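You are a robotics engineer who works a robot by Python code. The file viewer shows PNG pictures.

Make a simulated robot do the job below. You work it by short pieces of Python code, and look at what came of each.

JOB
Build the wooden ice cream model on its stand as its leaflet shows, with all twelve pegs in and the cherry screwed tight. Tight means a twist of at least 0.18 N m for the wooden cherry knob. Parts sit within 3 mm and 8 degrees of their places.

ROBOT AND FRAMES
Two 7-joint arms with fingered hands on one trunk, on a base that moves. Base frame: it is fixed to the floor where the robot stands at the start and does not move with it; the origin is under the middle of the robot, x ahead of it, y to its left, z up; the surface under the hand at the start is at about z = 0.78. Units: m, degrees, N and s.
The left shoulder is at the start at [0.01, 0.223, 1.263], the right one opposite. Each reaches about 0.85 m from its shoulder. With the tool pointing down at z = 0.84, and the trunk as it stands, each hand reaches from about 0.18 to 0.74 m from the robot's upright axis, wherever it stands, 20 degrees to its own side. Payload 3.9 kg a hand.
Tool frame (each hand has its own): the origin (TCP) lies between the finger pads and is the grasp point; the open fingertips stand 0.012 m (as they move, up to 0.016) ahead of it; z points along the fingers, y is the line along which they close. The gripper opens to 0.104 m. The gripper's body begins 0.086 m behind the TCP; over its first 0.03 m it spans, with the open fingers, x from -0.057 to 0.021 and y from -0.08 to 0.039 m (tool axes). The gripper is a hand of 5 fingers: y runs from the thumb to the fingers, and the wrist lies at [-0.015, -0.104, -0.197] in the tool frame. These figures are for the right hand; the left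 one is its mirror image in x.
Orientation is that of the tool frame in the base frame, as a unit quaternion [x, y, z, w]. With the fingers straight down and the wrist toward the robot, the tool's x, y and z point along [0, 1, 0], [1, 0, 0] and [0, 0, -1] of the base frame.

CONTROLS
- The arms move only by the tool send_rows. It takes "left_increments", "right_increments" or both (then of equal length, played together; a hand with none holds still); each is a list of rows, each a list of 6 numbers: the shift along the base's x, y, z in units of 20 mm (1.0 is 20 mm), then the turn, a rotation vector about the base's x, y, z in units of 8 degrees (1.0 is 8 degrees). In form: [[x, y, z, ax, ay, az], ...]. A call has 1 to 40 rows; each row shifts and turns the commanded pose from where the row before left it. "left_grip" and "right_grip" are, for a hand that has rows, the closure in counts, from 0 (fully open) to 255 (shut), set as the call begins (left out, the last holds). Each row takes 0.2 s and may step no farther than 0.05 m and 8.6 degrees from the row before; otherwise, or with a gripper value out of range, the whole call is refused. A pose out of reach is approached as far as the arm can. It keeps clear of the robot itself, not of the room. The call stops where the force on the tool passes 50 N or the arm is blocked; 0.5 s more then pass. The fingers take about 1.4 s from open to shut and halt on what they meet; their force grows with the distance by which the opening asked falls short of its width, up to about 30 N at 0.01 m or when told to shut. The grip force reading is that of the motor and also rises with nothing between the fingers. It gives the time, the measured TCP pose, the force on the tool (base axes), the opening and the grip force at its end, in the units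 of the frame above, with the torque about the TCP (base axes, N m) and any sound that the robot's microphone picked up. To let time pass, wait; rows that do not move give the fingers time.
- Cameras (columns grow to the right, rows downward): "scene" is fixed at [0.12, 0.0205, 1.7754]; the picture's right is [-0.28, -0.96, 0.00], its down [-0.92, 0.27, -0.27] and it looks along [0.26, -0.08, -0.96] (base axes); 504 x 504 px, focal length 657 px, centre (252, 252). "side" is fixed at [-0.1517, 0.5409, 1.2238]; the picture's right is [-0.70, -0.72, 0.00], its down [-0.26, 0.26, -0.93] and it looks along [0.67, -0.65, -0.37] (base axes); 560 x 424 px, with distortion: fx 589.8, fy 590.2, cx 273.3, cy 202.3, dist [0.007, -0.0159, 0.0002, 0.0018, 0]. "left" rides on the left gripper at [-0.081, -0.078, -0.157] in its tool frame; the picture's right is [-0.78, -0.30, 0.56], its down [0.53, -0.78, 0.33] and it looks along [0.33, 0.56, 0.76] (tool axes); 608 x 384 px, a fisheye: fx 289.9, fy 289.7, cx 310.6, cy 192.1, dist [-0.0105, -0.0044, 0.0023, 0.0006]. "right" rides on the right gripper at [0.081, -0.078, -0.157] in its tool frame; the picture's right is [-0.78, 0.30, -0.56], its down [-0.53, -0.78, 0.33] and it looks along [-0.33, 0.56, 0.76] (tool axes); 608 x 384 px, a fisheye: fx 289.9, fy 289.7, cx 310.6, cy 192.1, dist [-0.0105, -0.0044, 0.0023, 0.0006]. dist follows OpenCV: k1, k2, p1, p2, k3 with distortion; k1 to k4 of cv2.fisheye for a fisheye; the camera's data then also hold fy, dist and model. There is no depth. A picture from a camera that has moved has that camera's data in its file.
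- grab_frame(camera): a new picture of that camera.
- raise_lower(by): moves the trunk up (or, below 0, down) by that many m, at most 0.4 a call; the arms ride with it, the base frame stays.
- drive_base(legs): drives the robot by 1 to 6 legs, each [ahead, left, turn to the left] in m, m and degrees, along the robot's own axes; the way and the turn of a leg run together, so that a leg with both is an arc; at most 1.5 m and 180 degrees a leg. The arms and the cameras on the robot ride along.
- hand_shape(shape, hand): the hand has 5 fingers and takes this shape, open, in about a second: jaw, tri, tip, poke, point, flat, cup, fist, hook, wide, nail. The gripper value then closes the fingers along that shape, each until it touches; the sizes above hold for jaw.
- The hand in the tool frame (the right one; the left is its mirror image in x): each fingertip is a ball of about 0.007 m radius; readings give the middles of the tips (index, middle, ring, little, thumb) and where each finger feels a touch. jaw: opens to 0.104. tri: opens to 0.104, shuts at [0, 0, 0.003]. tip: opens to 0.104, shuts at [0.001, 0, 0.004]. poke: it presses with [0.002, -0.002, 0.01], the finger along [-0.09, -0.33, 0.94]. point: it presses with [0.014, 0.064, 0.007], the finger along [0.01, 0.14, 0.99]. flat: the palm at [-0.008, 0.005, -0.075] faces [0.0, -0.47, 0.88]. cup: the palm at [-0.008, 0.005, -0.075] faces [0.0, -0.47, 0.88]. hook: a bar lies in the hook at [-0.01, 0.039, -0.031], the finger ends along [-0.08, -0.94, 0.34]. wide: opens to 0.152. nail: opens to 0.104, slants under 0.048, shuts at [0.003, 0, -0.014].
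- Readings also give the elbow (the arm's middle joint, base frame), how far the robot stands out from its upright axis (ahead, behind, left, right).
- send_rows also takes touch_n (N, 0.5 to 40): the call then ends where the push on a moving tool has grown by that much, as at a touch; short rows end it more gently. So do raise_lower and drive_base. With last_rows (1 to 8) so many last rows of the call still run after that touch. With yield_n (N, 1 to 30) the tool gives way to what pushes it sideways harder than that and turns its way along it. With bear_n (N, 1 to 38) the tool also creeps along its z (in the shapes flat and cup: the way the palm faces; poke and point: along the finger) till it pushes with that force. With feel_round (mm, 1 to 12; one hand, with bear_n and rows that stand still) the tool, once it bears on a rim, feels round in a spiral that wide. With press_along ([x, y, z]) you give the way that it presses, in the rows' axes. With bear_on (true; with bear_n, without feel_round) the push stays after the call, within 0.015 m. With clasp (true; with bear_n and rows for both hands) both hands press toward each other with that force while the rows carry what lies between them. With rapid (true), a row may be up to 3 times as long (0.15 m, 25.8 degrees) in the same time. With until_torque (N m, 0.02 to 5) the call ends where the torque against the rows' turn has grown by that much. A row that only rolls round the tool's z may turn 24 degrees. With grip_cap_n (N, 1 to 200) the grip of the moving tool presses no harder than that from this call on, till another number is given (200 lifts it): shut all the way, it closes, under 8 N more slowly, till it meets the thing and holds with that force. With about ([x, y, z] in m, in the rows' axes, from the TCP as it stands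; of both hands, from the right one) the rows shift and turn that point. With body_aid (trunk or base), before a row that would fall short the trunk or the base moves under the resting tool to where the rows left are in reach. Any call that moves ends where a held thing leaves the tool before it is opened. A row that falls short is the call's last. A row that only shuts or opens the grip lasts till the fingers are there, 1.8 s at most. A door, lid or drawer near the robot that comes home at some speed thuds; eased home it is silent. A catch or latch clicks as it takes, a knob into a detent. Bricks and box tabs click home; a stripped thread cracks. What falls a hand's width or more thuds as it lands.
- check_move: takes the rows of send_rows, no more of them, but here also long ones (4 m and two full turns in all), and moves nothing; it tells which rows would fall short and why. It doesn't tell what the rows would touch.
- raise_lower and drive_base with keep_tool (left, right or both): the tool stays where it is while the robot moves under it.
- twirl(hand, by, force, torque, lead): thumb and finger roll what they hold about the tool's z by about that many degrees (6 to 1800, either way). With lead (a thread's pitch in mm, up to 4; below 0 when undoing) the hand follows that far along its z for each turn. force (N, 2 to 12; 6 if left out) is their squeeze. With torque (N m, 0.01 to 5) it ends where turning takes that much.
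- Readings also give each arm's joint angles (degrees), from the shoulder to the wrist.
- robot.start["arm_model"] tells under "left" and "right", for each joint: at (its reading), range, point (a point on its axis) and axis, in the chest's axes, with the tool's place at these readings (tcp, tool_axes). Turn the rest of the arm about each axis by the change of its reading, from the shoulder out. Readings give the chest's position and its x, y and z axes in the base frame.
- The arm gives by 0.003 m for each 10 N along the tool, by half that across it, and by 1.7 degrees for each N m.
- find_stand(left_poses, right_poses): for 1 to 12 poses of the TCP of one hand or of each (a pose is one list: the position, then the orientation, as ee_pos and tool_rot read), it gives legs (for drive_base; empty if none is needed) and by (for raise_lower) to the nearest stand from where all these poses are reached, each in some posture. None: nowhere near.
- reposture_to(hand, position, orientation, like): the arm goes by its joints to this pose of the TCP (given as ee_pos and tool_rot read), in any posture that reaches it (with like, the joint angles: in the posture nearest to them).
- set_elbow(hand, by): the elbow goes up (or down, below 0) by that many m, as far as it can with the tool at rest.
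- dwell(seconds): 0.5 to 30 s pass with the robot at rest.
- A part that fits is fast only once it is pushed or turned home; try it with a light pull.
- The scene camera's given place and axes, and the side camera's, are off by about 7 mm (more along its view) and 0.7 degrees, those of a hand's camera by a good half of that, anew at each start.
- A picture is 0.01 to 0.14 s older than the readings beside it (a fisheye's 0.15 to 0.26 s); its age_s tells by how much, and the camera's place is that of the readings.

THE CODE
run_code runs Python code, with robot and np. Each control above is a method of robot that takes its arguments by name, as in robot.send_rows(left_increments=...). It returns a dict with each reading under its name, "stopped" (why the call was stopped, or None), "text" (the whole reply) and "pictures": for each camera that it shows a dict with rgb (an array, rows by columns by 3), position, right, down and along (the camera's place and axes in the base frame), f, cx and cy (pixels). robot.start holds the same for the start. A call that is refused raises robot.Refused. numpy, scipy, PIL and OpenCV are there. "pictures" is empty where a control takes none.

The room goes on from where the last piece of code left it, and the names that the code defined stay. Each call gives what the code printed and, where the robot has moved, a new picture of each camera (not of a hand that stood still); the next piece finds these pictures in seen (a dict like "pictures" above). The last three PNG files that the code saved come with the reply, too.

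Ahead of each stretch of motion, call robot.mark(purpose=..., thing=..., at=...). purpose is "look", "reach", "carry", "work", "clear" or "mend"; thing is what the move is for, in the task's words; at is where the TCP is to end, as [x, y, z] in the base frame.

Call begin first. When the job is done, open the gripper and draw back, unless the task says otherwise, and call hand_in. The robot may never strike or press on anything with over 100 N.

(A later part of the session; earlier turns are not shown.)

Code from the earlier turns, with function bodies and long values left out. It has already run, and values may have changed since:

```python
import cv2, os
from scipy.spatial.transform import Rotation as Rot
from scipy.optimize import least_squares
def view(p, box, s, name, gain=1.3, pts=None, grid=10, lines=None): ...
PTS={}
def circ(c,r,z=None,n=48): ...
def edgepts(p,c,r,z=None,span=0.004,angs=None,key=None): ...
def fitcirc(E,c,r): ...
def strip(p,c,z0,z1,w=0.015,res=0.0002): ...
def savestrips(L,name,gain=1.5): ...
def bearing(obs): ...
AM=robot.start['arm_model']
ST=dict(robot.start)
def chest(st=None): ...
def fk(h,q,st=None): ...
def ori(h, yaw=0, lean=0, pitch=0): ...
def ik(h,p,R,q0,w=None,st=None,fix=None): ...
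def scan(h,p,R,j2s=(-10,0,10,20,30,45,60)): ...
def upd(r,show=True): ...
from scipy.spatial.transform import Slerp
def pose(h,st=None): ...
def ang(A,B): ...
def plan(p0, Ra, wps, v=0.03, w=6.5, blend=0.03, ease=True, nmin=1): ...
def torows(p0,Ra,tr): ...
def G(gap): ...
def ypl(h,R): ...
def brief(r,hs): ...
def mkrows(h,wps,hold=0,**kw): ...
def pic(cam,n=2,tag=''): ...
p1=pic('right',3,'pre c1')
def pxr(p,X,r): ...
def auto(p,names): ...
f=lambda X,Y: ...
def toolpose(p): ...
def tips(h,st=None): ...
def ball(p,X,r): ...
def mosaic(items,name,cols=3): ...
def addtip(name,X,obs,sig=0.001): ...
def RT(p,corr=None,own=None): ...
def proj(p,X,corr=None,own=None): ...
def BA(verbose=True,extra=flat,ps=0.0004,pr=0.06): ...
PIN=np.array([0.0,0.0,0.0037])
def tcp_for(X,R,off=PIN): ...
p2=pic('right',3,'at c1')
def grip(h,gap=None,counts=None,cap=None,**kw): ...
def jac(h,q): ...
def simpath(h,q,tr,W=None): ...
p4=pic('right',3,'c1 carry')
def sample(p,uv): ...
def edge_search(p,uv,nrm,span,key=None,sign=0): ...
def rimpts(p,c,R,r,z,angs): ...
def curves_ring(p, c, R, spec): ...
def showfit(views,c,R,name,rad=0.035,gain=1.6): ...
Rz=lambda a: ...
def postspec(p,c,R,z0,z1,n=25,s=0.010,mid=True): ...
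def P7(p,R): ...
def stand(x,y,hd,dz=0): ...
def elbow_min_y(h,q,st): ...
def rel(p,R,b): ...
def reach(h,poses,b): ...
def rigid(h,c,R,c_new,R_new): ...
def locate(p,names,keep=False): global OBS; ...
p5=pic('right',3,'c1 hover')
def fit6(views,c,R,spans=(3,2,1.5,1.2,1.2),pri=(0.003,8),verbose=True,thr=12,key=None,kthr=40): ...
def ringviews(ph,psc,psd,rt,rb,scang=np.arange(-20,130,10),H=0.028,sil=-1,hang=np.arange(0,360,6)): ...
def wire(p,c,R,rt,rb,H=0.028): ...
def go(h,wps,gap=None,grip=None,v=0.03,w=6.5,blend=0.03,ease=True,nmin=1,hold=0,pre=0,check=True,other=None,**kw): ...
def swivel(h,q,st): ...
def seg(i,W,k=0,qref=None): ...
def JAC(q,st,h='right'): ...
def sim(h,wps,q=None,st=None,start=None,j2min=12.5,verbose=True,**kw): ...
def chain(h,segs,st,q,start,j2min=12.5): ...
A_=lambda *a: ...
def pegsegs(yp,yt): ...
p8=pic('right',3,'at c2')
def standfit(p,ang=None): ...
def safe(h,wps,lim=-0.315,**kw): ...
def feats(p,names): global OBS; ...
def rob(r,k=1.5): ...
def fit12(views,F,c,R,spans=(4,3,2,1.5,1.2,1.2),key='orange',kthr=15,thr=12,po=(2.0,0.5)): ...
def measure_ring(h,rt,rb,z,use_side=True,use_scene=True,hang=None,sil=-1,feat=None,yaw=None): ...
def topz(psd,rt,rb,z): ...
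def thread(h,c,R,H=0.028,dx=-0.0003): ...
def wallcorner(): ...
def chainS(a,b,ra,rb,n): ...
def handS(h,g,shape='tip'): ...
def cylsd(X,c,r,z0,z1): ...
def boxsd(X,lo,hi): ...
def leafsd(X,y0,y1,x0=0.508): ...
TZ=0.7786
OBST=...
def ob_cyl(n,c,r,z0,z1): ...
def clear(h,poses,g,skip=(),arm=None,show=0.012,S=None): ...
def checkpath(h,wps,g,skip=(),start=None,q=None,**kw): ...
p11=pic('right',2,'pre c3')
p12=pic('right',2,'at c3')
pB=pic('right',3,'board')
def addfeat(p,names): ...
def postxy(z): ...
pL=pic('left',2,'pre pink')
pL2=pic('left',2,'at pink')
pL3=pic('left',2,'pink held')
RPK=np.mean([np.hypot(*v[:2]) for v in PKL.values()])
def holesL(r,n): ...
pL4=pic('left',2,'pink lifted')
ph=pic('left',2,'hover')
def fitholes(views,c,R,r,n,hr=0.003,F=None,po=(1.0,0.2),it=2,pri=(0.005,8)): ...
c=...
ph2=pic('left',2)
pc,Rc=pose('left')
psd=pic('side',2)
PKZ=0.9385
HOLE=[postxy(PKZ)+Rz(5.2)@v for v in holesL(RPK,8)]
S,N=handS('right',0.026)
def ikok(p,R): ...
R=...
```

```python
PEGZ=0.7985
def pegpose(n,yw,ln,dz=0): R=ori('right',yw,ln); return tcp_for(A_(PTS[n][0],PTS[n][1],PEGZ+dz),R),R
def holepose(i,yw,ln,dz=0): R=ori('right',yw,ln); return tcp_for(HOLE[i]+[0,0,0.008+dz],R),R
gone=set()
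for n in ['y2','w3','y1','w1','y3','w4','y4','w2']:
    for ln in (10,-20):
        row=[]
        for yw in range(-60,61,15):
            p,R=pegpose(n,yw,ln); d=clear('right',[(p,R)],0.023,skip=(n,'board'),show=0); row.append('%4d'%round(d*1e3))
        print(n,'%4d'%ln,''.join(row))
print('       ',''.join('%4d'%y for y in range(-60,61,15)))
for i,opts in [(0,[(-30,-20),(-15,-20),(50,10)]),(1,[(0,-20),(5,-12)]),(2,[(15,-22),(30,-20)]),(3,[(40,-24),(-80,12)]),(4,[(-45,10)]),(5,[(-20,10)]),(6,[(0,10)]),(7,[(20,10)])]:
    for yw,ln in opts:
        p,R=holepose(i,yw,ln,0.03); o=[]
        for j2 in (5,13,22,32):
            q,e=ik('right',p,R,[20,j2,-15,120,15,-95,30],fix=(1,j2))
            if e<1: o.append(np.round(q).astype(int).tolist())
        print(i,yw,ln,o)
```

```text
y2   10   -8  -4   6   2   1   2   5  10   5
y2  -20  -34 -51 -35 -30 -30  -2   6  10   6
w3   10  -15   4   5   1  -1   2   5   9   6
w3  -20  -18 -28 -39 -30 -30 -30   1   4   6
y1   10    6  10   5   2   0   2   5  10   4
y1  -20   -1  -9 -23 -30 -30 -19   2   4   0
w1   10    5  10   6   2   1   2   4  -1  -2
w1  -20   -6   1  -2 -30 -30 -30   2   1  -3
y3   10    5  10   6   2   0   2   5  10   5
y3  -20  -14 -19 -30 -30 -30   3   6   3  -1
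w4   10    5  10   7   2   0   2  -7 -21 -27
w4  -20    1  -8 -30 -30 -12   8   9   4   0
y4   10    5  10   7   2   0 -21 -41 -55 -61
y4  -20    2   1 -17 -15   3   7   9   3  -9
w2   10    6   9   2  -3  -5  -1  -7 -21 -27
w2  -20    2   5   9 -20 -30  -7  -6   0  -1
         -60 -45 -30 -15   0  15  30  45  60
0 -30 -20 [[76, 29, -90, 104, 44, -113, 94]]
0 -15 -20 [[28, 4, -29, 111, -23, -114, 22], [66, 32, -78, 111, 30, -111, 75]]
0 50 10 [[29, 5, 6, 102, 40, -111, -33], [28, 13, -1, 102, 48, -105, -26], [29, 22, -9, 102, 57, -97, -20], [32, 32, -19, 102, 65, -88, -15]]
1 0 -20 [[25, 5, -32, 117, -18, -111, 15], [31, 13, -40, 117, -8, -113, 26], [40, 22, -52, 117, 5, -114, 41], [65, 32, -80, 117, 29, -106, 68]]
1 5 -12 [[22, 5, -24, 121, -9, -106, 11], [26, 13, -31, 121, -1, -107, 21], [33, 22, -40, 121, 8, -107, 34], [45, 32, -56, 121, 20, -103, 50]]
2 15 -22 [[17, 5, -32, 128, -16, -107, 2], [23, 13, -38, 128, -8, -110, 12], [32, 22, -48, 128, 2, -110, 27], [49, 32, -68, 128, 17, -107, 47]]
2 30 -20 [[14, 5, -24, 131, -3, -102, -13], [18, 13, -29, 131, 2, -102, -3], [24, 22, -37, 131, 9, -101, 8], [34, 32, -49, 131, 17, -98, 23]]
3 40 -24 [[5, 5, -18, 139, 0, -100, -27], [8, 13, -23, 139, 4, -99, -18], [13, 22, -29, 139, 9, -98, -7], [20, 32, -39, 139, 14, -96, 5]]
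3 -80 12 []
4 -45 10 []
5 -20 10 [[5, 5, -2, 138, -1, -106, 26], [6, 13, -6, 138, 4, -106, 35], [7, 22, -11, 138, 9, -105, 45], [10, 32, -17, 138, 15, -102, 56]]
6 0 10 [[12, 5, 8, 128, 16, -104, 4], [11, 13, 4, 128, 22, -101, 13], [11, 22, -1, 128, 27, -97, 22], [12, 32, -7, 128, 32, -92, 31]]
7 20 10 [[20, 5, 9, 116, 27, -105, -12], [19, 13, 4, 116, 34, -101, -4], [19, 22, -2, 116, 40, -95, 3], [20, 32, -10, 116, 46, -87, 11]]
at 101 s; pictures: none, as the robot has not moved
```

```python
def fastik(h,p,R,q0,st,j2):
    q=np.array(q0,float); q[1]=j2; idx=[0,2,3,4,5,6]
    for it in range(25):
        J,a,B=JAC(q,st,h); e=np.concatenate([p-a,cv2.Rodrigues(R@B.T)[0].ravel()])
        if np.linalg.norm(e)<2e-4: return q
        dq=np.linalg.lstsq(J[:,idx],e,rcond=1e-4)[0]; q[idx]+=dq*min(1,25/np.abs(dq).max())
    return None
LO,HI=np.array(AM['right']['range']).T
def margin(p,R,st,j2s=(14,24)):
    m=-99
    for j2 in j2s:
        q=fastik('right',p,R,[20,j2,-15,120,15,-95,30],st,j2)
        if q is not None: m=max(m,np.minimum(q-LO,HI-q).min())
    return m
S,N=handS('right',0.026)
for bx in (-0.034,-0.09):
  st=stand(bx,0.1595,0); print('base x',bx)
  for i in (0,1,2,3,4):
    print(' hole',i)
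    for ln in (-24,-12,0,12,24):
        row=[]
        for yw in range(-75,106,15):
            p,R=holepose(i,yw,ln); X=S[:,:3]@R.T+p; d=(OBST['post'](X)-S[:,3]).min()
            row.append('%3d/%-3d'%(round(d*1e3),margin(p+[0,0,0.025],R,st)) if d>0.008 else '   .   ')
        print('  %4d'%ln,''.join(row))
  print('      ',''.join('%5d  '%y for y in range(-75,106,15)))
```

```text
base x -0.034
 hole 0
   -24  22/-22 26/-21 26/-17 21/-7  16/-3   9/5     .      .      .      .      .    12/23    .   
   -12  11/-23 13/-10 19/-10 20/-4  13/2     .      .      .      .      .    17/21  24/16  17/10 
     0    .      .    17/-5  14/2     .      .      .      .    11/22  20/20  28/16  35/11  30/6  
    12    .      .    11/3     .      .      .      .    11/24  19/21  26/16  32/12  38/8   37/4  
    24    .      .      .      .      .      .     9/29  16/25  22/19  27/14  33/9   38/6   37/6  
 hole 1
   -24   9/-99 12/-18 16/-19 22/-15 26/-3  26/1   21/10  17/19  10/19    .      .      .      .   
   -12    .      .      .    11/-6  13/0   19/7   20/15  13/21    .      .      .      .      .   
     0    .      .      .      .      .    17/14  14/20    .      .      .      .    11/14  20/10 
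    12    .      .      .      .      .    11/21    .      .      .      .    11/15  19/11  26/8  
    24    .      .      .      .      .      .      .      .      .     9/17  16/13  22/10  27/9  
 hole 2
   -24    .      .      .     9/-20 13/-5  17/-3  23/5   27/14  26/12  21/13  17/16  10/21    .   
   -12    .      .      .      .      .      .    11/11  13/15  19/16  21/19  13/21    .      .   
     0    .      .      .      .      .      .      .      .    17/21  14/20    .      .      .   
    12    .      .      .      .      .      .      .      .    11/21    .      .      .      .   
    24    .      .      .      .      .      .      .      .      .      .      .      .     9/6  
 hole 3
   -24    .      .      .      .      .      .     9/4   13/6   17/5   23/6   27/10  26/15  22/16 
   -12    .      .      .      .      .      .      .      .      .    11/12  14/17  20/14  21/9  
     0    .      .      .      .      .      .      .      .      .      .      .    17/8   14/4  
    12  15/-24   .      .      .      .      .      .      .      .      .      .    11/5     .   
    24  22/-16 14/-3    .      .      .      .      .      .      .      .      .      .      .   
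 hole 4
   -24    .      .      .      .      .      .      .      .      .     9/4   13/8   17/14  23/11 
   -12  18/-31  9/-29   .      .      .      .      .      .      .      .      .      .    11/3  
     0  30/-30 22/-23 15/-14   .      .      .      .      .      .      .      .      .      .   
    12  37/-23 32/-13 24/-3  15/3     .      .      .      .      .      .      .      .      .   
    24  37/-11 32/0   27/1   22/0   14/3     .      .      .      .      .      .      .      .   
         -75    -60    -45    -30    -15      0     15     30     45     60     75     90    105  
base x -0.09
 hole 0
   -24  22/-99 26/-99 26/-7  21/-3  16/6    9/12    .      .      .      .      .    12/27    .   
   -12  11/-11 13/-10 19/2   20/3   13/10    .      .      .      .      .    17/26  24/21  17/16 
     0    .      .    17/2   14/9     .      .      .      .    11/28  20/25  28/21  35/17  30/13 
    12    .      .    11/9     .      .      .      .    11/29  19/26  26/22  32/18  38/15  37/17 
    24    .      .      .      .      .      .     9/33  16/29  22/24  27/20  33/17  38/5   37/-99
 hole 1
   -24   9/-99 12/-99 16/-99 22/-6  26/0   26/9   21/17  17/25  10/30    .      .      .      .   
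   -12    .      .      .    11/4   13/7   19/14  20/21  13/27    .      .      .      .      .   
     0    .      .      .      .      .    17/20  14/26    .      .      .      .    11/20  20/16 
    12    .      .      .      .      .    11/27    .      .      .      .    11/21  19/18  26/18 
    24    .      .      .      .      .      .      .      .      .     9/23  16/20  22/23  27/9  
 hole 2
   -24    .      .      .     9/-11 13/-5  17/4   23/12  27/20  26/23  21/24  17/28  10/28    .   
   -12    .      .      .      .      .      .    11/17  13/23  19/26  21/27  13/25    .      .   
     0    .      .      .      .      .      .      .      .    17/26  14/24    .      .      .   
    12    .      .      .      .      .      .      .      .    11/25    .      .      .      .   
    24    .      .      .      .      .      .      .      .      .      .      .      .     9/21 
 hole 3
   -24    .      .      .      .      .      .     9/9   13/17  17/16  23/17  27/21  26/24  22/18 
   -12    .      .      .      .      .      .      .      .      .    11/23  14/21  20/17  21/12 
     0    .      .      .      .      .      .      .      .      .      .      .    17/12  14/8  
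    12  15/-16   .      .      .      .      .      .      .      .      .      .    11/9     .   
    24  22/-11 14/0     .      .      .      .      .      .      .      .      .      .      .   
 hole 4
   -24    .      .      .      .      .      .      .      .      .     9/15  13/19  17/20  23/13 
   -12  18/-22  9/-21   .      .      .      .      .      .      .      .      .      .    11/6  
     0  30/-23 22/-17 15/-9    .      .      .      .      .      .      .      .      .      .   
    12  37/-18 32/-8  24/0   15/8     .      .      .      .      .      .      .      .      .   
    24  37/-8  32/3   27/11  22/10  14/13    .      .      .      .      .      .      .      .   
         -75    -60    -45    -30    -15      0     15     30     45     60     75     90    105
at 101 s; pictures: none, as the robot has not moved
```

```python
pc,Rc=pose('left')
parkL=(A_(0.52,0.19,0.96),ori('left',0,18))
wps=[(pc+[-0.003,0.045,0.012],Rc),(A_(0.39,0.13,0.965),ori('left',2,24)),parkL]
q,o=checkpath('left',wps,0.15,skip=('pink',))
for yw in (0,-15,15):
    R=ori('left',yw,18); print(yw,reach('left',[(tcp_for(PTS['pu']-[0,0,0.012],R),R)],ST['robot x, y, heading'])); clear('left',[(tcp_for(PTS['pu']-[0,0,0.012],R),R)],0.092)
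robot.mark(purpose='clear',thing='pink scoop',at=list(parkL[0]))
r=go('left',wps,grip=0,pre=1,v=0.028,blend=0.02,hold=1)
psd=pic('side',3); psc=pic('scene',3)
view(psd,(250,135,370,320),5,'a.png',1.2,lines=[proj(psd,np.array([postxy(0.79),postxy(1.02)]))],pts=proj(psd,np.array(HOLE)))
view(psc,(175,185,280,305),8,'b.png',1.2,pts=proj(psc,np.array(HOLE)))
```

```text
sim end q [ 61.  27. -71.  91.  39. -63.  70.] elbow [0.241 0.513 1.125] | min elbow edge y 0.321 at x 0.22 min wrist y 0.082 limit margin [109  26  67  29 125  38  71]
   clear: ('post', 12)
0 legs: [] by: -0.3
   clear: [('pu', 6.0, 'itip', 0), ('table', 11.4, 'ttip', 0)]
-15 legs: [] by: -0.3
   clear: [('pu', 6.2, 'itip', 0), ('table', 11.4, 'ttip', 0)]
15 legs: [[0.075, 0.0, 0.0]] by: -0.1
   clear: [('pu', 6.0, 'itip', 0), ('table', 11.4, 'ttip', 0)]
t 106.6 left [0.5193 0.1896 0.9595] yaw/lean/pitch [-0.09 17.98  0.07] F [-0.6, -0.5, -0.1] T [0.01, 0.0, 0.03] gap 0.1517 gf 0.0 
   q [60.3, 27.1, -69.6, 91.7, 38.6, -63.7, 69.2] elbow [0.2428, 0.5151, 1.122] stopped None
   > left joints allow a turn about the tool's z of: [120.0, -120.0]
   > stops so far: 1
at 107 s; pictures: scene, left, side, a.png, b.png
```

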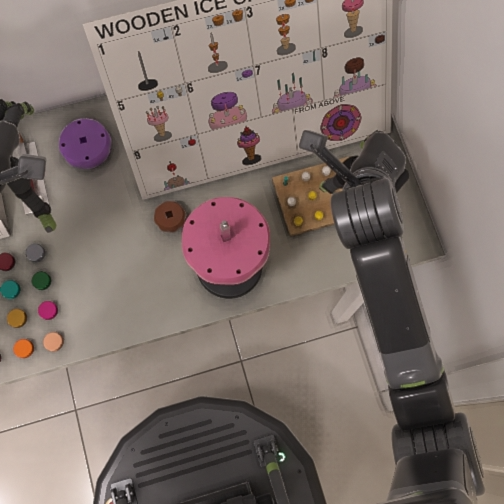

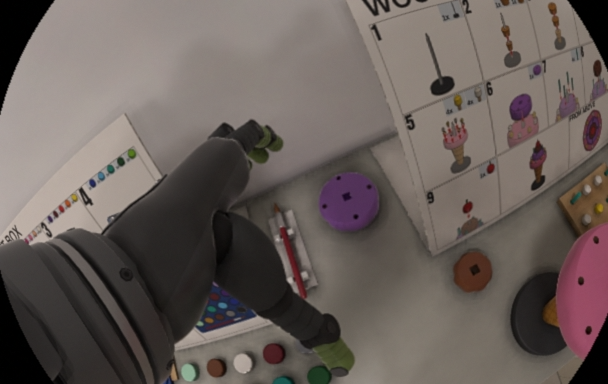

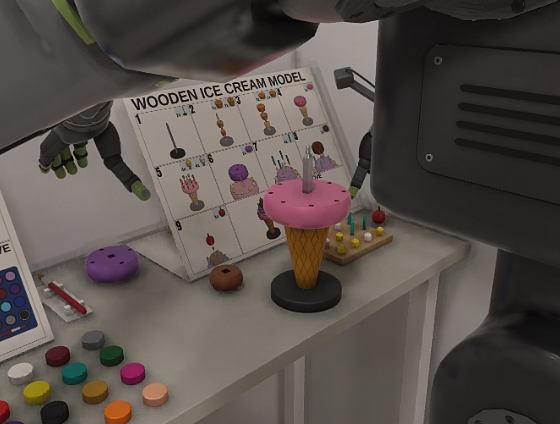

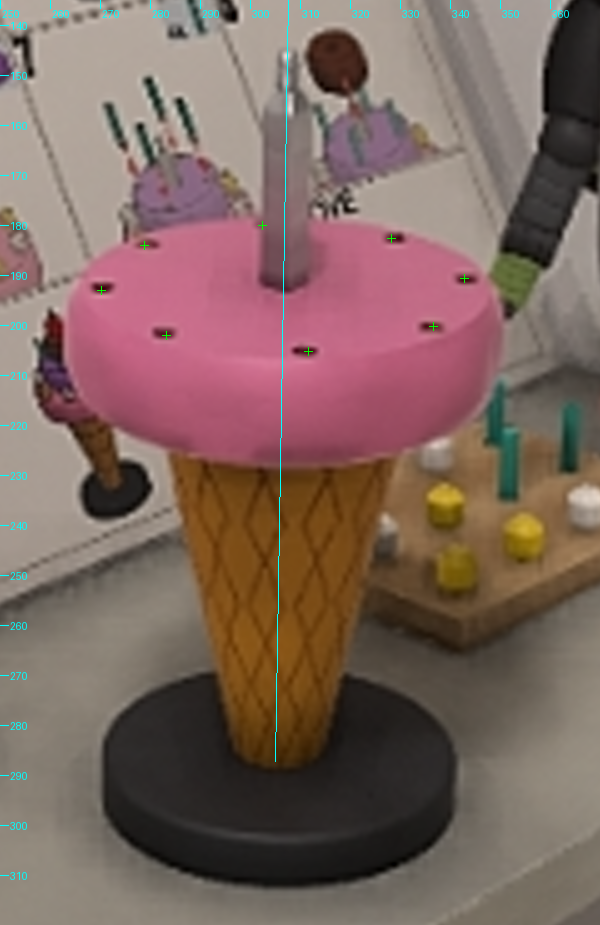

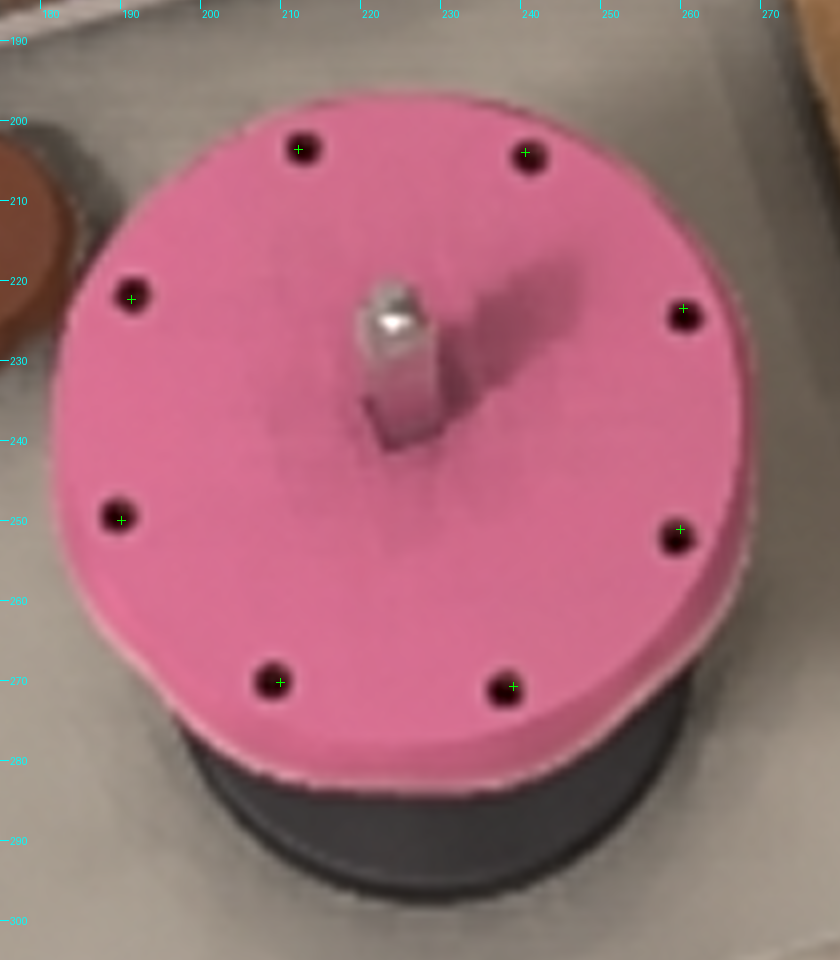

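```python
cP,RP=fitholes([(psc,list(range(8))),(psd,[0,1,2,3,4,5,6])],postxy(PKZ),Rz(4.3),RPK,8,it=2)
PKZ=cP[2]; HOLE=[cP+RP@v for v in holesL(RPK,8)]
for i in range(8): PTS['h%d'%i]=HOLE[i]
def cyc(n,y1,ln,i,y2,start,q,verbose=True,show=0.006):
    a=pegpose(n,y1,ln); b=holepose(i,y2,ln)
    print(n,'->',i,(y1,ln,y2))
    w1=topeg(start,a); q,o=checkpath('right',w1+[a],0.023,start=start,q=q,skip=(n,'board','pink') )
    w2=tohole(a,b); q,o=checkpath('right',w2+[b],0.02,start=a,q=q,skip=(n,'board','pink'))
    return b,q
def mixR(A,B,t): return Slerp([0,1],Rot.from_matrix([A,B]))(t).as_matrix()
def topeg(start,a):
    p0,Ra=start; pre=(a[0]+[0,0,0.03],a[1])
    if p0[2]<0.93: return [((p0+pre[0])/2+[0,0,0.015],mixR(Ra,a[1],0.6)),pre]
    return [(p0+[0,0,0.03],Ra),(A_(a[0][0],min(a[0][1],-0.15),0.96),mixR(Ra,a[1],0.7)),(a[0]+[0,0,0.07],a[1]),pre]
def tohole(a,b):
    return [(a[0]+[0,0,0.05],a[1]),(A_(a[0][0],min(a[0][1],-0.14),0.95),mixR(a[1],b[1],0.4)),(b[0]+[0,0,0.04],b[1]),(b[0]+[0,0,0.02],b[1])]
q=ST['right_joint angles']; start=pose('right')
for c_ in [('y1',-45,12,5,-20),('w1',-45,12,6,0)]: start,q=cyc(*c_,start,q)
q,e=ik('right',*start,q,fix=(1,8)); print('reset',np.round(q))
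for c_ in [('y2',45,12,7,30),('w3',45,12,0,48)]: start,q=cyc(*c_,start,q)
```

```text
c [ 0.3673 -0.0186  0.9392] yaw,tiltY,tiltX [ 3.92 -0.36  0.03] sd [0.1  0.09 0.16 0.2  0.25 0.1 ] own [0. 0. 0. 0. 0. 0.] err [[0.1, 0.1, 0.0, 0.1, 0.1, 0.0, 0.0, 0.1], [2.7, 0.1, 0.1, 0.3, 0.4, 0.3, 0.1]]
y1 -> 5 (-45, 12, -20)
sim end q [  5.  21.  -7.  97.  -3. -69.  61.] elbow [ 0.023 -0.181  0.962] | min elbow edge y -0.259 at x 0.03 min wrist y -0.173 limit margin [ 71  44 140  37 161  37 105]
   clear: [('y3', 9.5, 'ttip', 10), ('g3', 9.7, 'curled', 11), ('w3', 10.4, 'ttip', 10), ('y2', 10.7, 'thumb', 11), ('w1', 11.0, 'itip', 10), ('w2', 11.6, 'index', 11)]
sim end q [  1.  27. -12. 137.  10. -95.  50.] elbow [ 0.004 -0.209  0.972] | min elbow edge y -0.295 at x 0.05 min wrist y -0.156 limit margin [ 67  44 135   5 149  13 111]
   clear: [('y3', 9.9, 'ttip', 0), ('w3', 10.8, 'ttip', 0), ('w1', 11.4, 'itip', 0), ('g3', 11.5, 'index', 0)]
w1 -> 6 (-45, 12, 0)
sim end q [ 11.  21.  -9.  90.  -2. -68.  61.] elbow [ 0.057 -0.178  0.968] | min elbow edge y -0.287 at x 0.07 min wrist y -0.152 limit margin [ 68  44 135   6 150  15 111]
   clear: [('w2', 9.9, 'index', 38), ('y1', 10.2, 'ttip', 37), ('w3', 10.9, 'thumb', 38)]
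sim end q [  7.  34.  -8. 127.  32. -84.  32.] elbow [ 0.028 -0.245  0.996] | min elbow edge y -0.322 at x 0.05 min wrist y -0.172 limit margin [ 73  44 138  16 130  25 111]
   clear: [('y1', 10.6, 'ttip', 0), ('w2', 11.1, 'itip', 0)]
reset [  7.   8.   8. 127.  21. -96.   7.]
y2 -> 7 (45, 12, 30)
sim end q [ 14.  23.   6.  79.  57. -83. -52.] elbow [ 0.072 -0.194  0.979] | min elbow edge y -0.284 at x 0.08 min wrist y -0.255 limit margin [ 73  36 134  16 106  17 120]
   clear: [('y3', 9.9, 'ttip', 28), ('w3', 10.0, 'index', 29)]
sim end q [ 17.  18.   2. 110.  45. -95. -12.] elbow [ 0.09  -0.168  0.975] | min elbow edge y -0.284 at x 0.09 min wrist y -0.255 limit margin [ 80  41 137  33 106  15 121]
   clear: [('y3', 10.2, 'ttip', 0), ('w3', 11.1, 'itip', 0)]
w3 -> 0 (45, 12, 48)
sim end q [ 21.  22.   4.  70.  56. -81. -53.] elbow [ 0.106 -0.191  0.991] | min elbow edge y -0.286 at x 0.12 min wrist y -0.258 limit margin [ 84  41 140  33 106  16 119]
   clear: [('g1', 8.9, 'curled', 30), ('y2', 9.7, 'ttip', 29), ('y1', 10.1, 'ttip', 29), ('y3', 11.0, 'thumb', 30)]
sim end q [ 25.  17.  -4. 100.  52. -98. -24.] elbow [ 0.128 -0.161  0.99 ] | min elbow edge y -0.283 at x 0.13 min wrist y -0.255 limit margin [ 87  40 142  42 105  13 119]
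   clear: [('y2', 10.1, 'ttip', 0), ('y1', 10.5, 'ttip', 0)]
at 107 s; pictures: none, as the robot has not moved
```

```python
a=pegpose('y1',-45,12); wps=topeg(pose('right'),a)
robot.mark(purpose='reach',thing='yellow peg',at=list(a[0]))
r=go('right',wps,gap=0.025,v=0.02,blend=0.01,hold=3); print(r['right_fingertips'])
pa=pic('right',3,'pre y1'); T=tips('right')
ALLP=['y1','y2','y3','y4','w1','w2','w3','w4']
view(pa,(220,170,380,330),6,'a.png',1.5,lines=[ball(pa,T[i],0.007) for i in (0,4)],pts=proj(pa,np.array([PTS[n] for n in ALLP])))
```

```text
t 108.9 right [ 0.4348 -0.1751  0.8321] yaw/lean/pitch [-44.8   12.24   0.13] F [-0.3, -1.1, 0.2] T [0.0, 0.0, -0.03] gap 0.0238 gf 0.0 
   q [5.9, 21.9, -5.6, 102.1, -1.0, -74.5, 59.0] elbow [0.0279, -0.1852, 0.9652] stopped None
   > left_mean force: [-0.09, -0.07, 0.17]
   > right_mean force: [-0.19, -0.3, 0.21]
   > right joints allow a turn about the tool's z of: [170.0, -230.0]
   > stops so far: 1
[[0.0003, 0.0193, 0.0034], [-0.0088, -0.0046, -0.0467], [-0.0251, -0.0074, -0.055], [-0.0361, -0.0088, -0.0623], [-0.0004, -0.0197, 0.0034]]
at 109 s; pictures: scene, right, side, a.png
```

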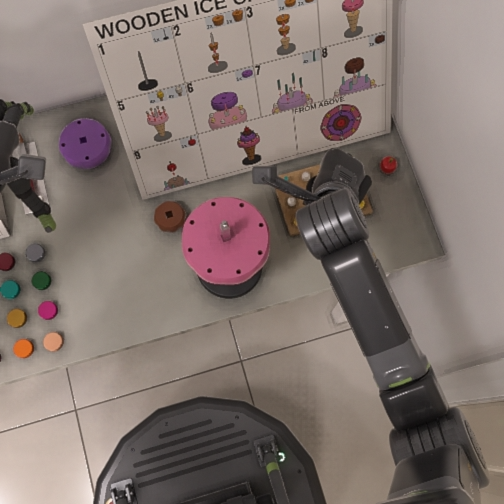

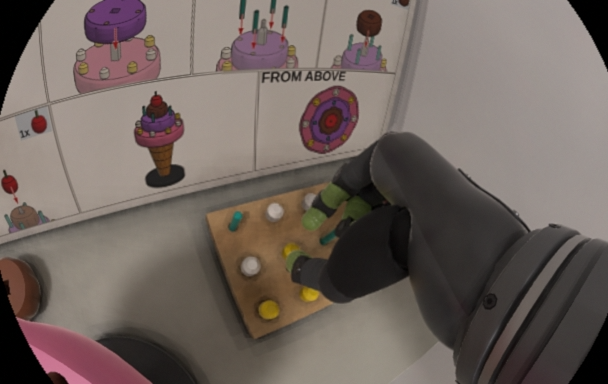

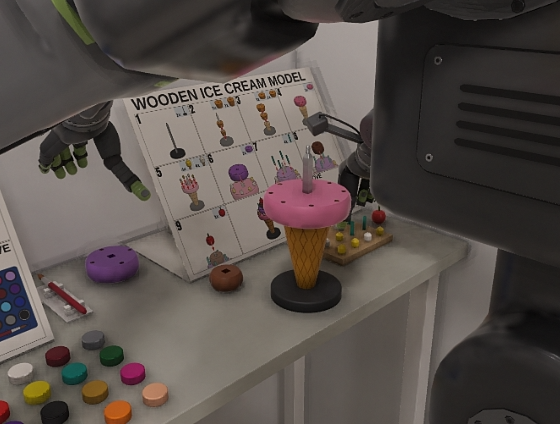

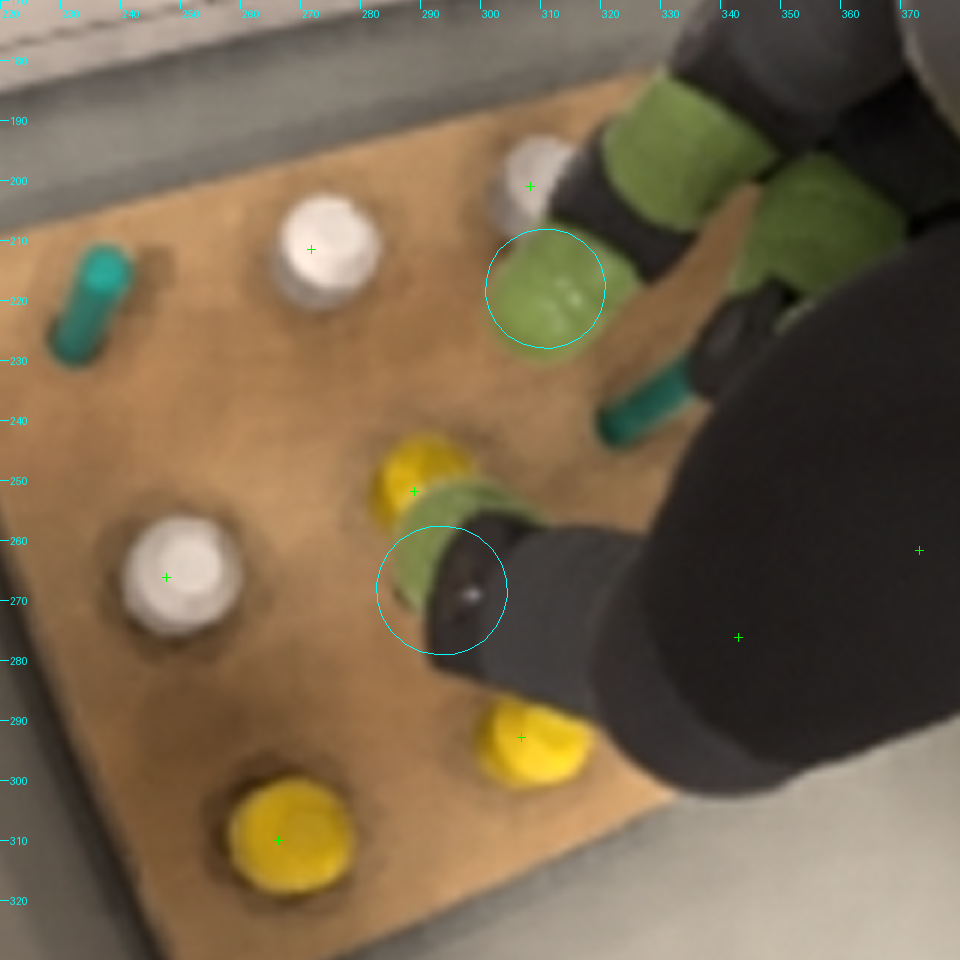

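```python
# pinch point in the camera's own frame, averaged over many poses
def HEcal(ps,h):
    Rs=[];ts=[]
    for p in ps:
        R,t=RT(p,own=np.zeros(6)); tp,tR=pose(h,p['st']); Rs.append(tR.T@R); ts.append(tR.T@(t-tp))
    print(np.round(np.array(ts)*1e3,1).std(0)); return Rot.from_matrix(Rs).mean().as_matrix(),np.mean(ts,0)
HC={'right':HEcal([p1,p2,p4,p5,p8,p11,p12,pB,pa],'right'),'left':HEcal([pL,pL2,pL3,pL4,ph],'left')}
def truetool(p):
    R,t=RT(p); Rh,th=HC[p['cam']]; tR=R@Rh.T; return t-tR@th,tR
def pegcentre(p,n):
    # centre of a peg head from its outline
    X=PTS[n]; u=proj(p,X)[0]; key=(lambda g:(g[...,0]+g[...,1])/2-1.6*g[...,2]) if n[0]=='y' else (lambda g:1.6*g[...,2]-g[...,0])
    for it in range(3):
        r_=pxr(p,X,0.0067); a=np.linspace(0,2*np.pi,32,endpoint=False); nrm=np.stack([np.cos(a),np.sin(a)],1); off,pk=edge_search(p,u+r_*nrm,nrm,4 if it==0 else 2.5,key,-1); E=(u+(r_+off)[:,None]*nrm); ok=pk>8
        u=u+np.array([np.average(off[ok]*nrm[ok,0])*2,np.average(off[ok]*nrm[ok,1])*2])
    return u
def locate_pegs(p,names,extra=()):
    p['own']=np.zeros(6); X=np.array([PTS[n] for n in names]); po=np.array([0.0012]*3+[np.radians(0.2)]*3)
    for it in range(2):
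        U=np.array([pegcentre(p,n) for n in names])
        q=least_squares(lambda x:np.concatenate([rob(((proj(p,X,own=x)-U)/0.4).ravel(),2),x/po]),np.zeros(6),x_scale=0.001); p['own']=q.x
    print('own',np.round(q.x[:3]*1e3,1),np.round(np.degrees(q.x[3:]),2),dict(zip(names,np.round(np.linalg.norm(proj(p,X)-U,axis=1),1).tolist()))); return U
U=locate_pegs(pa,['w1','w3','y2'])
tp,tR=truetool(pa); print('true tool',tp,'reading',pose('right')[0],'pinch px',proj(pa,tp+tR@PIN))
view(pa,(220,170,380,330),6,'a.png',1.5,pts=np.vstack([proj(pa,np.array([PTS[n] for n in ALLP])),U,proj(pa,tp+tR@PIN)]))
print({n:np.round(PTS[n],4).tolist() for n in ALLP+['g1','g2','g3','g4','bA','bC']})
```

```text
[0.83   1.057  0.9597]
[0.5776 1.3836 1.0012]
own [-1.2  0.2 -0.3] [-0.03 -0.16 -0.01] {'w1': 0.5, 'w3': 0.5, 'y2': 0.3}
true tool [ 0.4367 -0.1749  0.83  ] reading [ 0.4348 -0.1751  0.8321] pinch px [[302.6752 239.9761]]
{'y1': [0.4361, -0.1753, 0.7989], 'y2': [0.4021, -0.1411, 0.7988], 'y3': [0.4021, -0.175, 0.7989], 'y4': [0.4015, -0.2432, 0.7988], 'w1': [0.4706, -0.1752, 0.7991], 'w2': [0.4706, -0.2095, 0.7991], 'w3': [0.4363, -0.1408, 0.7993], 'w4': [0.402, -0.2095, 0.7991], 'g1': [0.4705, -0.142, 0.8039], 'g2': [0.4712, -0.2442, 0.8039], 'g3': [0.4371, -0.2099, 0.8038], 'g4': [0.4369, -0.2442, 0.8039], 'bA': [0.4858, -0.1246, 0.7912], 'bC': [0.3859, -0.2608, 0.7913]}
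at 109 s; pictures: a.png
```

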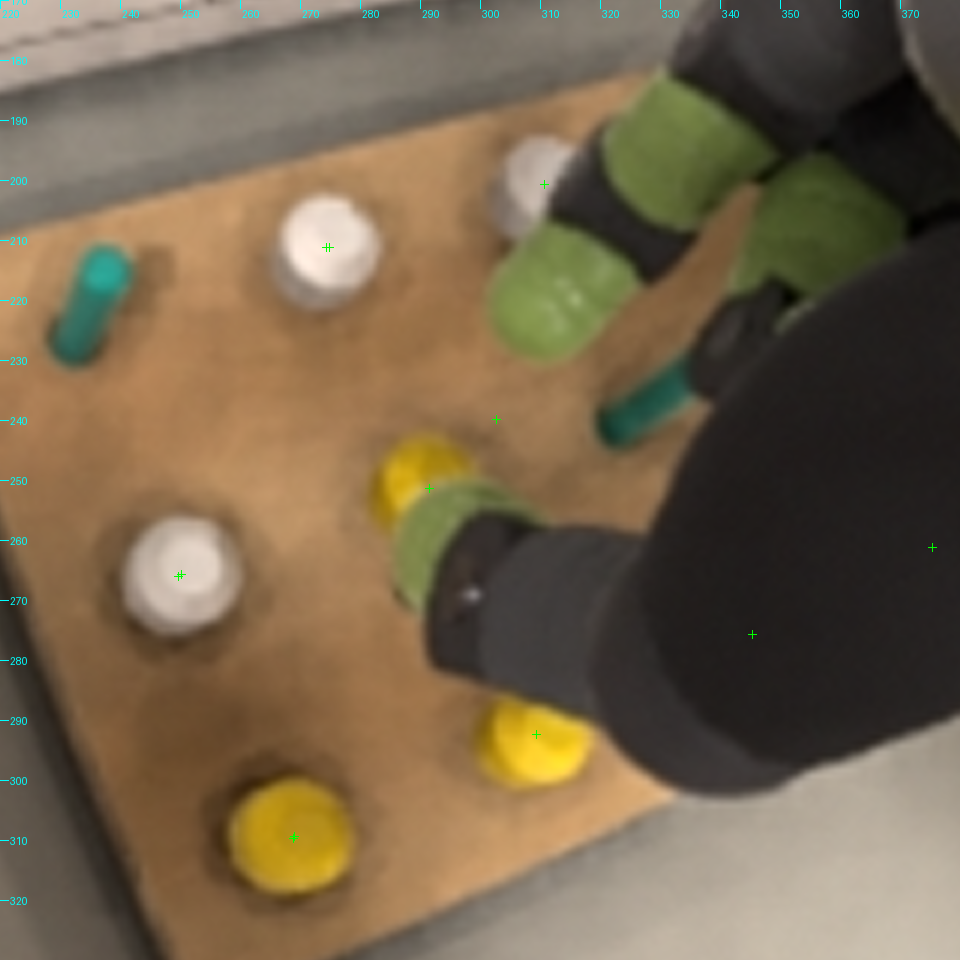

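```python
pc,Rc=pose('right'); d=a[0]-tp; print(d)
r=go('right',[(pc+d*[1,1,0]+[0,0,-0.012],a[1]),(pc+d+[0,0,-0.003],a[1])],v=0.004,blend=0.002,ease=False,touch_n=2)
r=upd(robot.dwell(seconds=0.5),False); brief(r,['right'])
pb=pic('right',3,'at y1'); U=locate_pegs(pb,['w1','w3','y2']); tp,tR=truetool(pb); print('true pinch',tp+tR@PIN)
view(pb,(240,180,360,310),7,'a.png',1.5,pts=np.vstack([proj(pb,np.array([PTS[n] for n in ALLP])),proj(pb,tp+tR@PIN)]))
```

```text
[-0.0012 -0.0009 -0.0279]
t 111.1 right [ 0.4331 -0.1763  0.8055] yaw/lean/pitch [-44.71  11.68  -0.02] F [-1.3, -0.3, 1.1] T [0.03, 0.0, 0.02] gap 0.0252 gf 0.0 
   q [4.9, 20.9, -6.2, 98.3, -2.8, -70.2, 59.7] elbow [0.0231, -0.1807, 0.9618] stopped stopped in row 8 (right hand): the force on the tool changed by as much as was asked; the commanded pose now lies on the row's line, as far along as the tool got
   > right_touch: [-, -, -, -, [-0.0061, -0.0225, 0.0112]]
   > right joints allow a turn about the tool's z of: [160.0, -70.0]
   > stops so far: 1
   > stopped in row 8 (right hand): the force on the tool changed by as much as was asked; the commanded pose now lies on the row's line, as far along as the tool got
t 111.6 right [ 0.4331 -0.1764  0.8055] yaw/lean/pitch [-44.71  11.68  -0.02] F [0.0, -0.4, 1.1] T [0.03, 0.03, 0.03] gap 0.0252 gf 0.1 
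   q [4.9, 20.9, -6.2, 98.2, -2.8, -70.1, 59.7] elbow [0.0231, -0.1807, 0.9618] stopped None
   > left_mean force: [0.11, -0.02, 0.19]
   > right_mean force: [-0.09, -0.26, 1.08]
   > right_touch: [-, -, -, -, [-0.006, -0.0216, 0.011]]
   > stops so far: 1
own [-0.2  0.3 -0.2] [-0.04  0.01  0.07] {'w1': 0.1, 'w3': 0.1, 'y2': 0.2}
true pinch [ 0.4358 -0.1747  0.801 ]
at 112 s; pictures: scene, right, side, a.png
```

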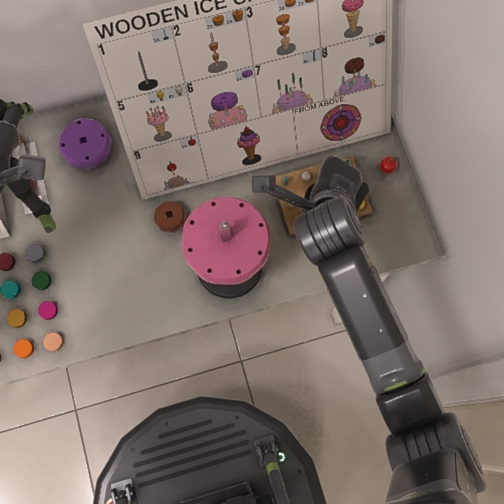

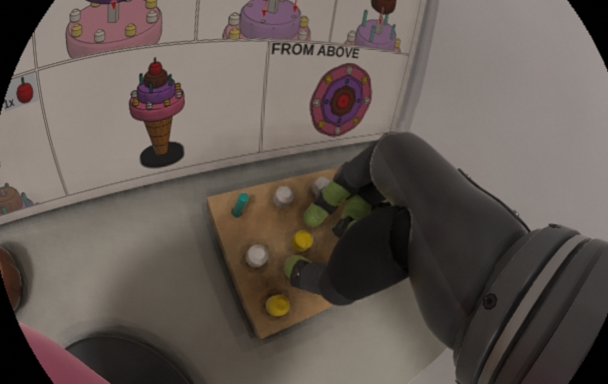

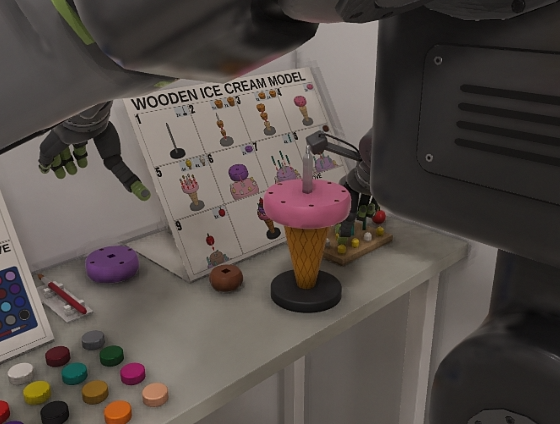

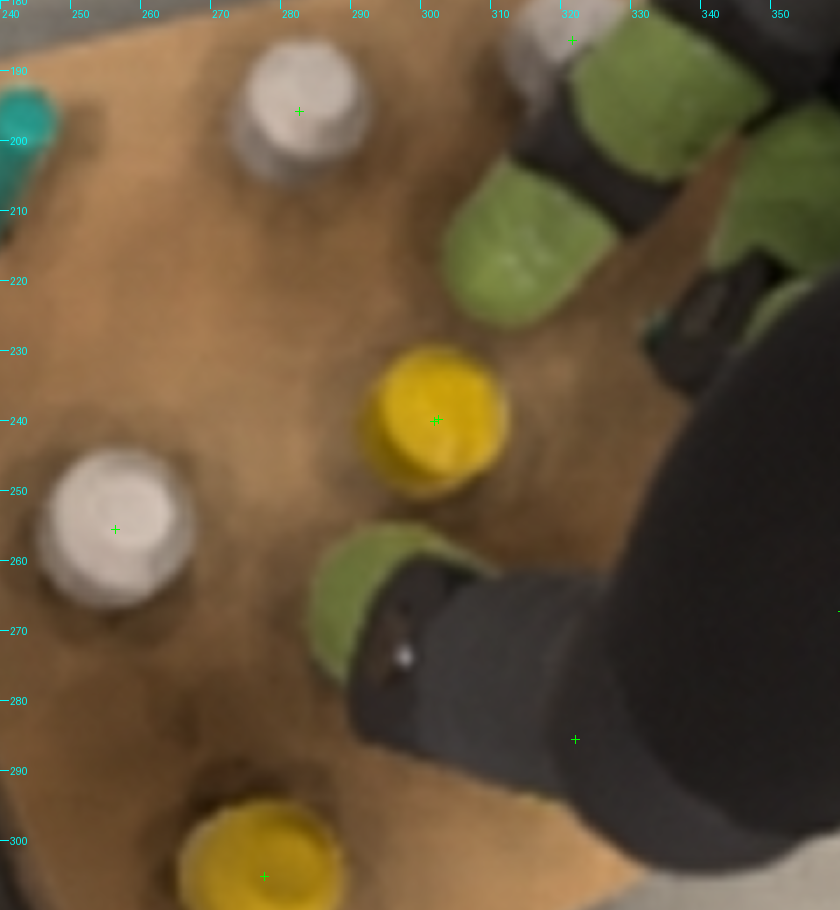

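```python
r=grip('right',counts=255,cap=7)
pg=pic('right',2,'y1 held'); view(pg,(260,195,350,295),8,'a.png',1.5)
```

```text
t 113.1 right [ 0.4332 -0.1765  0.8054] yaw/lean/pitch [-44.72  11.64  -0.13] F [-0.2, -0.6, 1.8] T [0.0, -0.05, 0.07] gap 0.0083 gf 3.4 
   q [4.9, 20.9, -6.2, 98.2, -2.9, -70.1, 59.7] elbow [0.0231, -0.1807, 0.9618] stopped None
   > left_mean force: [0.14, 0.05, -0.02]
   > right_mean force: [-0.47, 0.15, 0.92]
   > right_touch: [[0.0011, 0.0054, 0.0048], -, -, -, [0.0012, -0.0086, 0.0042]]
   > right joints allow a turn about the tool's z of: [160.0, -70.0]
   > stops so far: 1
   tips [[0.001, 0.0095, 0.0039], [-0.0097, -0.0038, -0.0503], [-0.0245, -0.0068, -0.0583], [-0.0363, -0.0079, -0.0652], [0.001, -0.0139, 0.0037]]
at 113 s; pictures: scene, right, side, a.png
```

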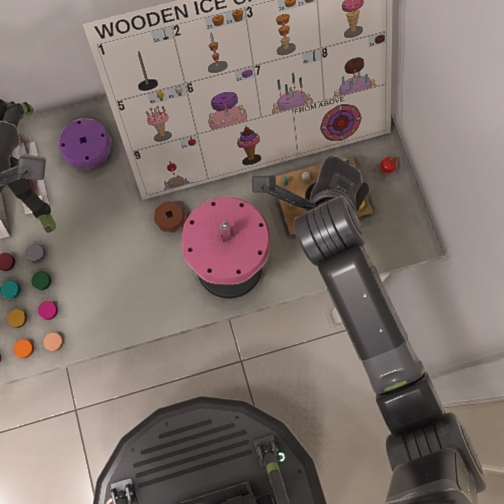

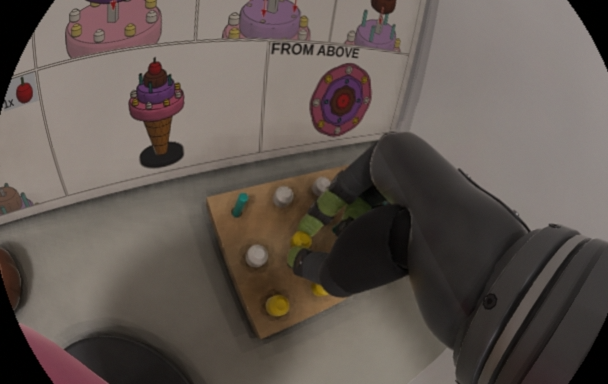

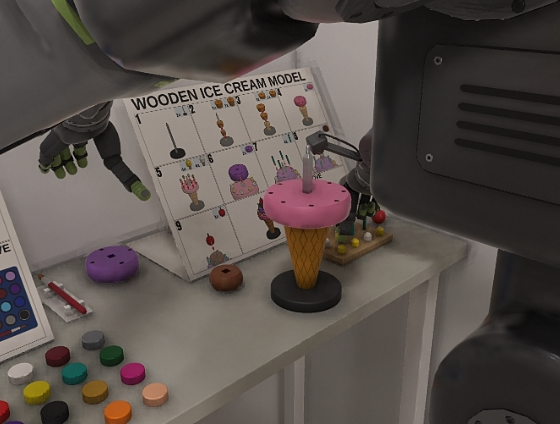

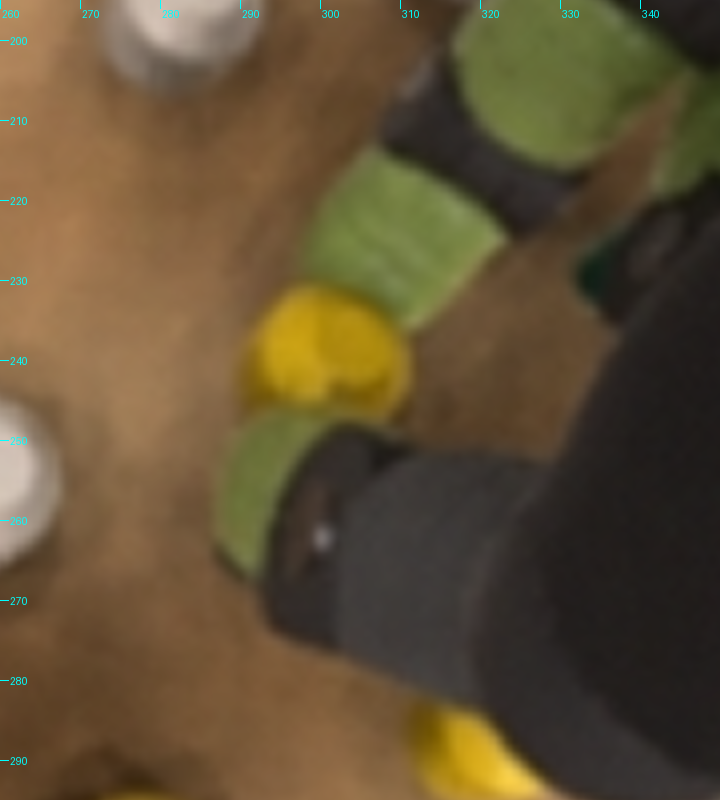

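```python
robot.mark(purpose='carry',thing='yellow peg',at=list(holepose(5,-20,12)[0]))
pc,Rc=pose('right')
r=go('right',[(pc+[0,0,0.028],Rc)],v=0.007,pre=2,hold=2,grip=255,grip_cap_n=8); print(r['right_fingertips'])
pg2=pic('right',2,'y1 lifted'); psd=pic('side',3)
view(pg2,(260,195,350,295),8,'a.png',1.5); view(psd,(320,175,385,255),10,'b.png',1.5)
```

```text
t 115.3 right [ 0.4332 -0.1784  0.8321] yaw/lean/pitch [-44.72  11.64  -0.13] F [-0.1, 0.9, -0.7] T [0.01, 0.0, -0.02] gap 0.0089 gf 3.7 
   q [5.8, 21.6, -5.3, 102.4, -1.6, -74.9, 58.5] elbow [0.0251, -0.1816, 0.9638] stopped None
   > left_mean force: [0.43, 0.24, -0.35]
   > right_mean force: [0.17, -0.01, 0.26]
   > right_touch: [[0.0018, 0.0051, 0.0038], -, -, -, [0.0023, -0.0082, 0.003]]
   > right joints allow a turn about the tool's z of: [170.0, -230.0]
   > stops so far: 1
[[0.001, 0.0095, 0.0039], [-0.009, -0.0039, -0.0536], [-0.0247, -0.0059, -0.0612], [-0.0366, -0.0065, -0.0668], [0.001, -0.014, 0.0027]]
at 115 s; pictures: scene, right, side, a.png, b.png
```

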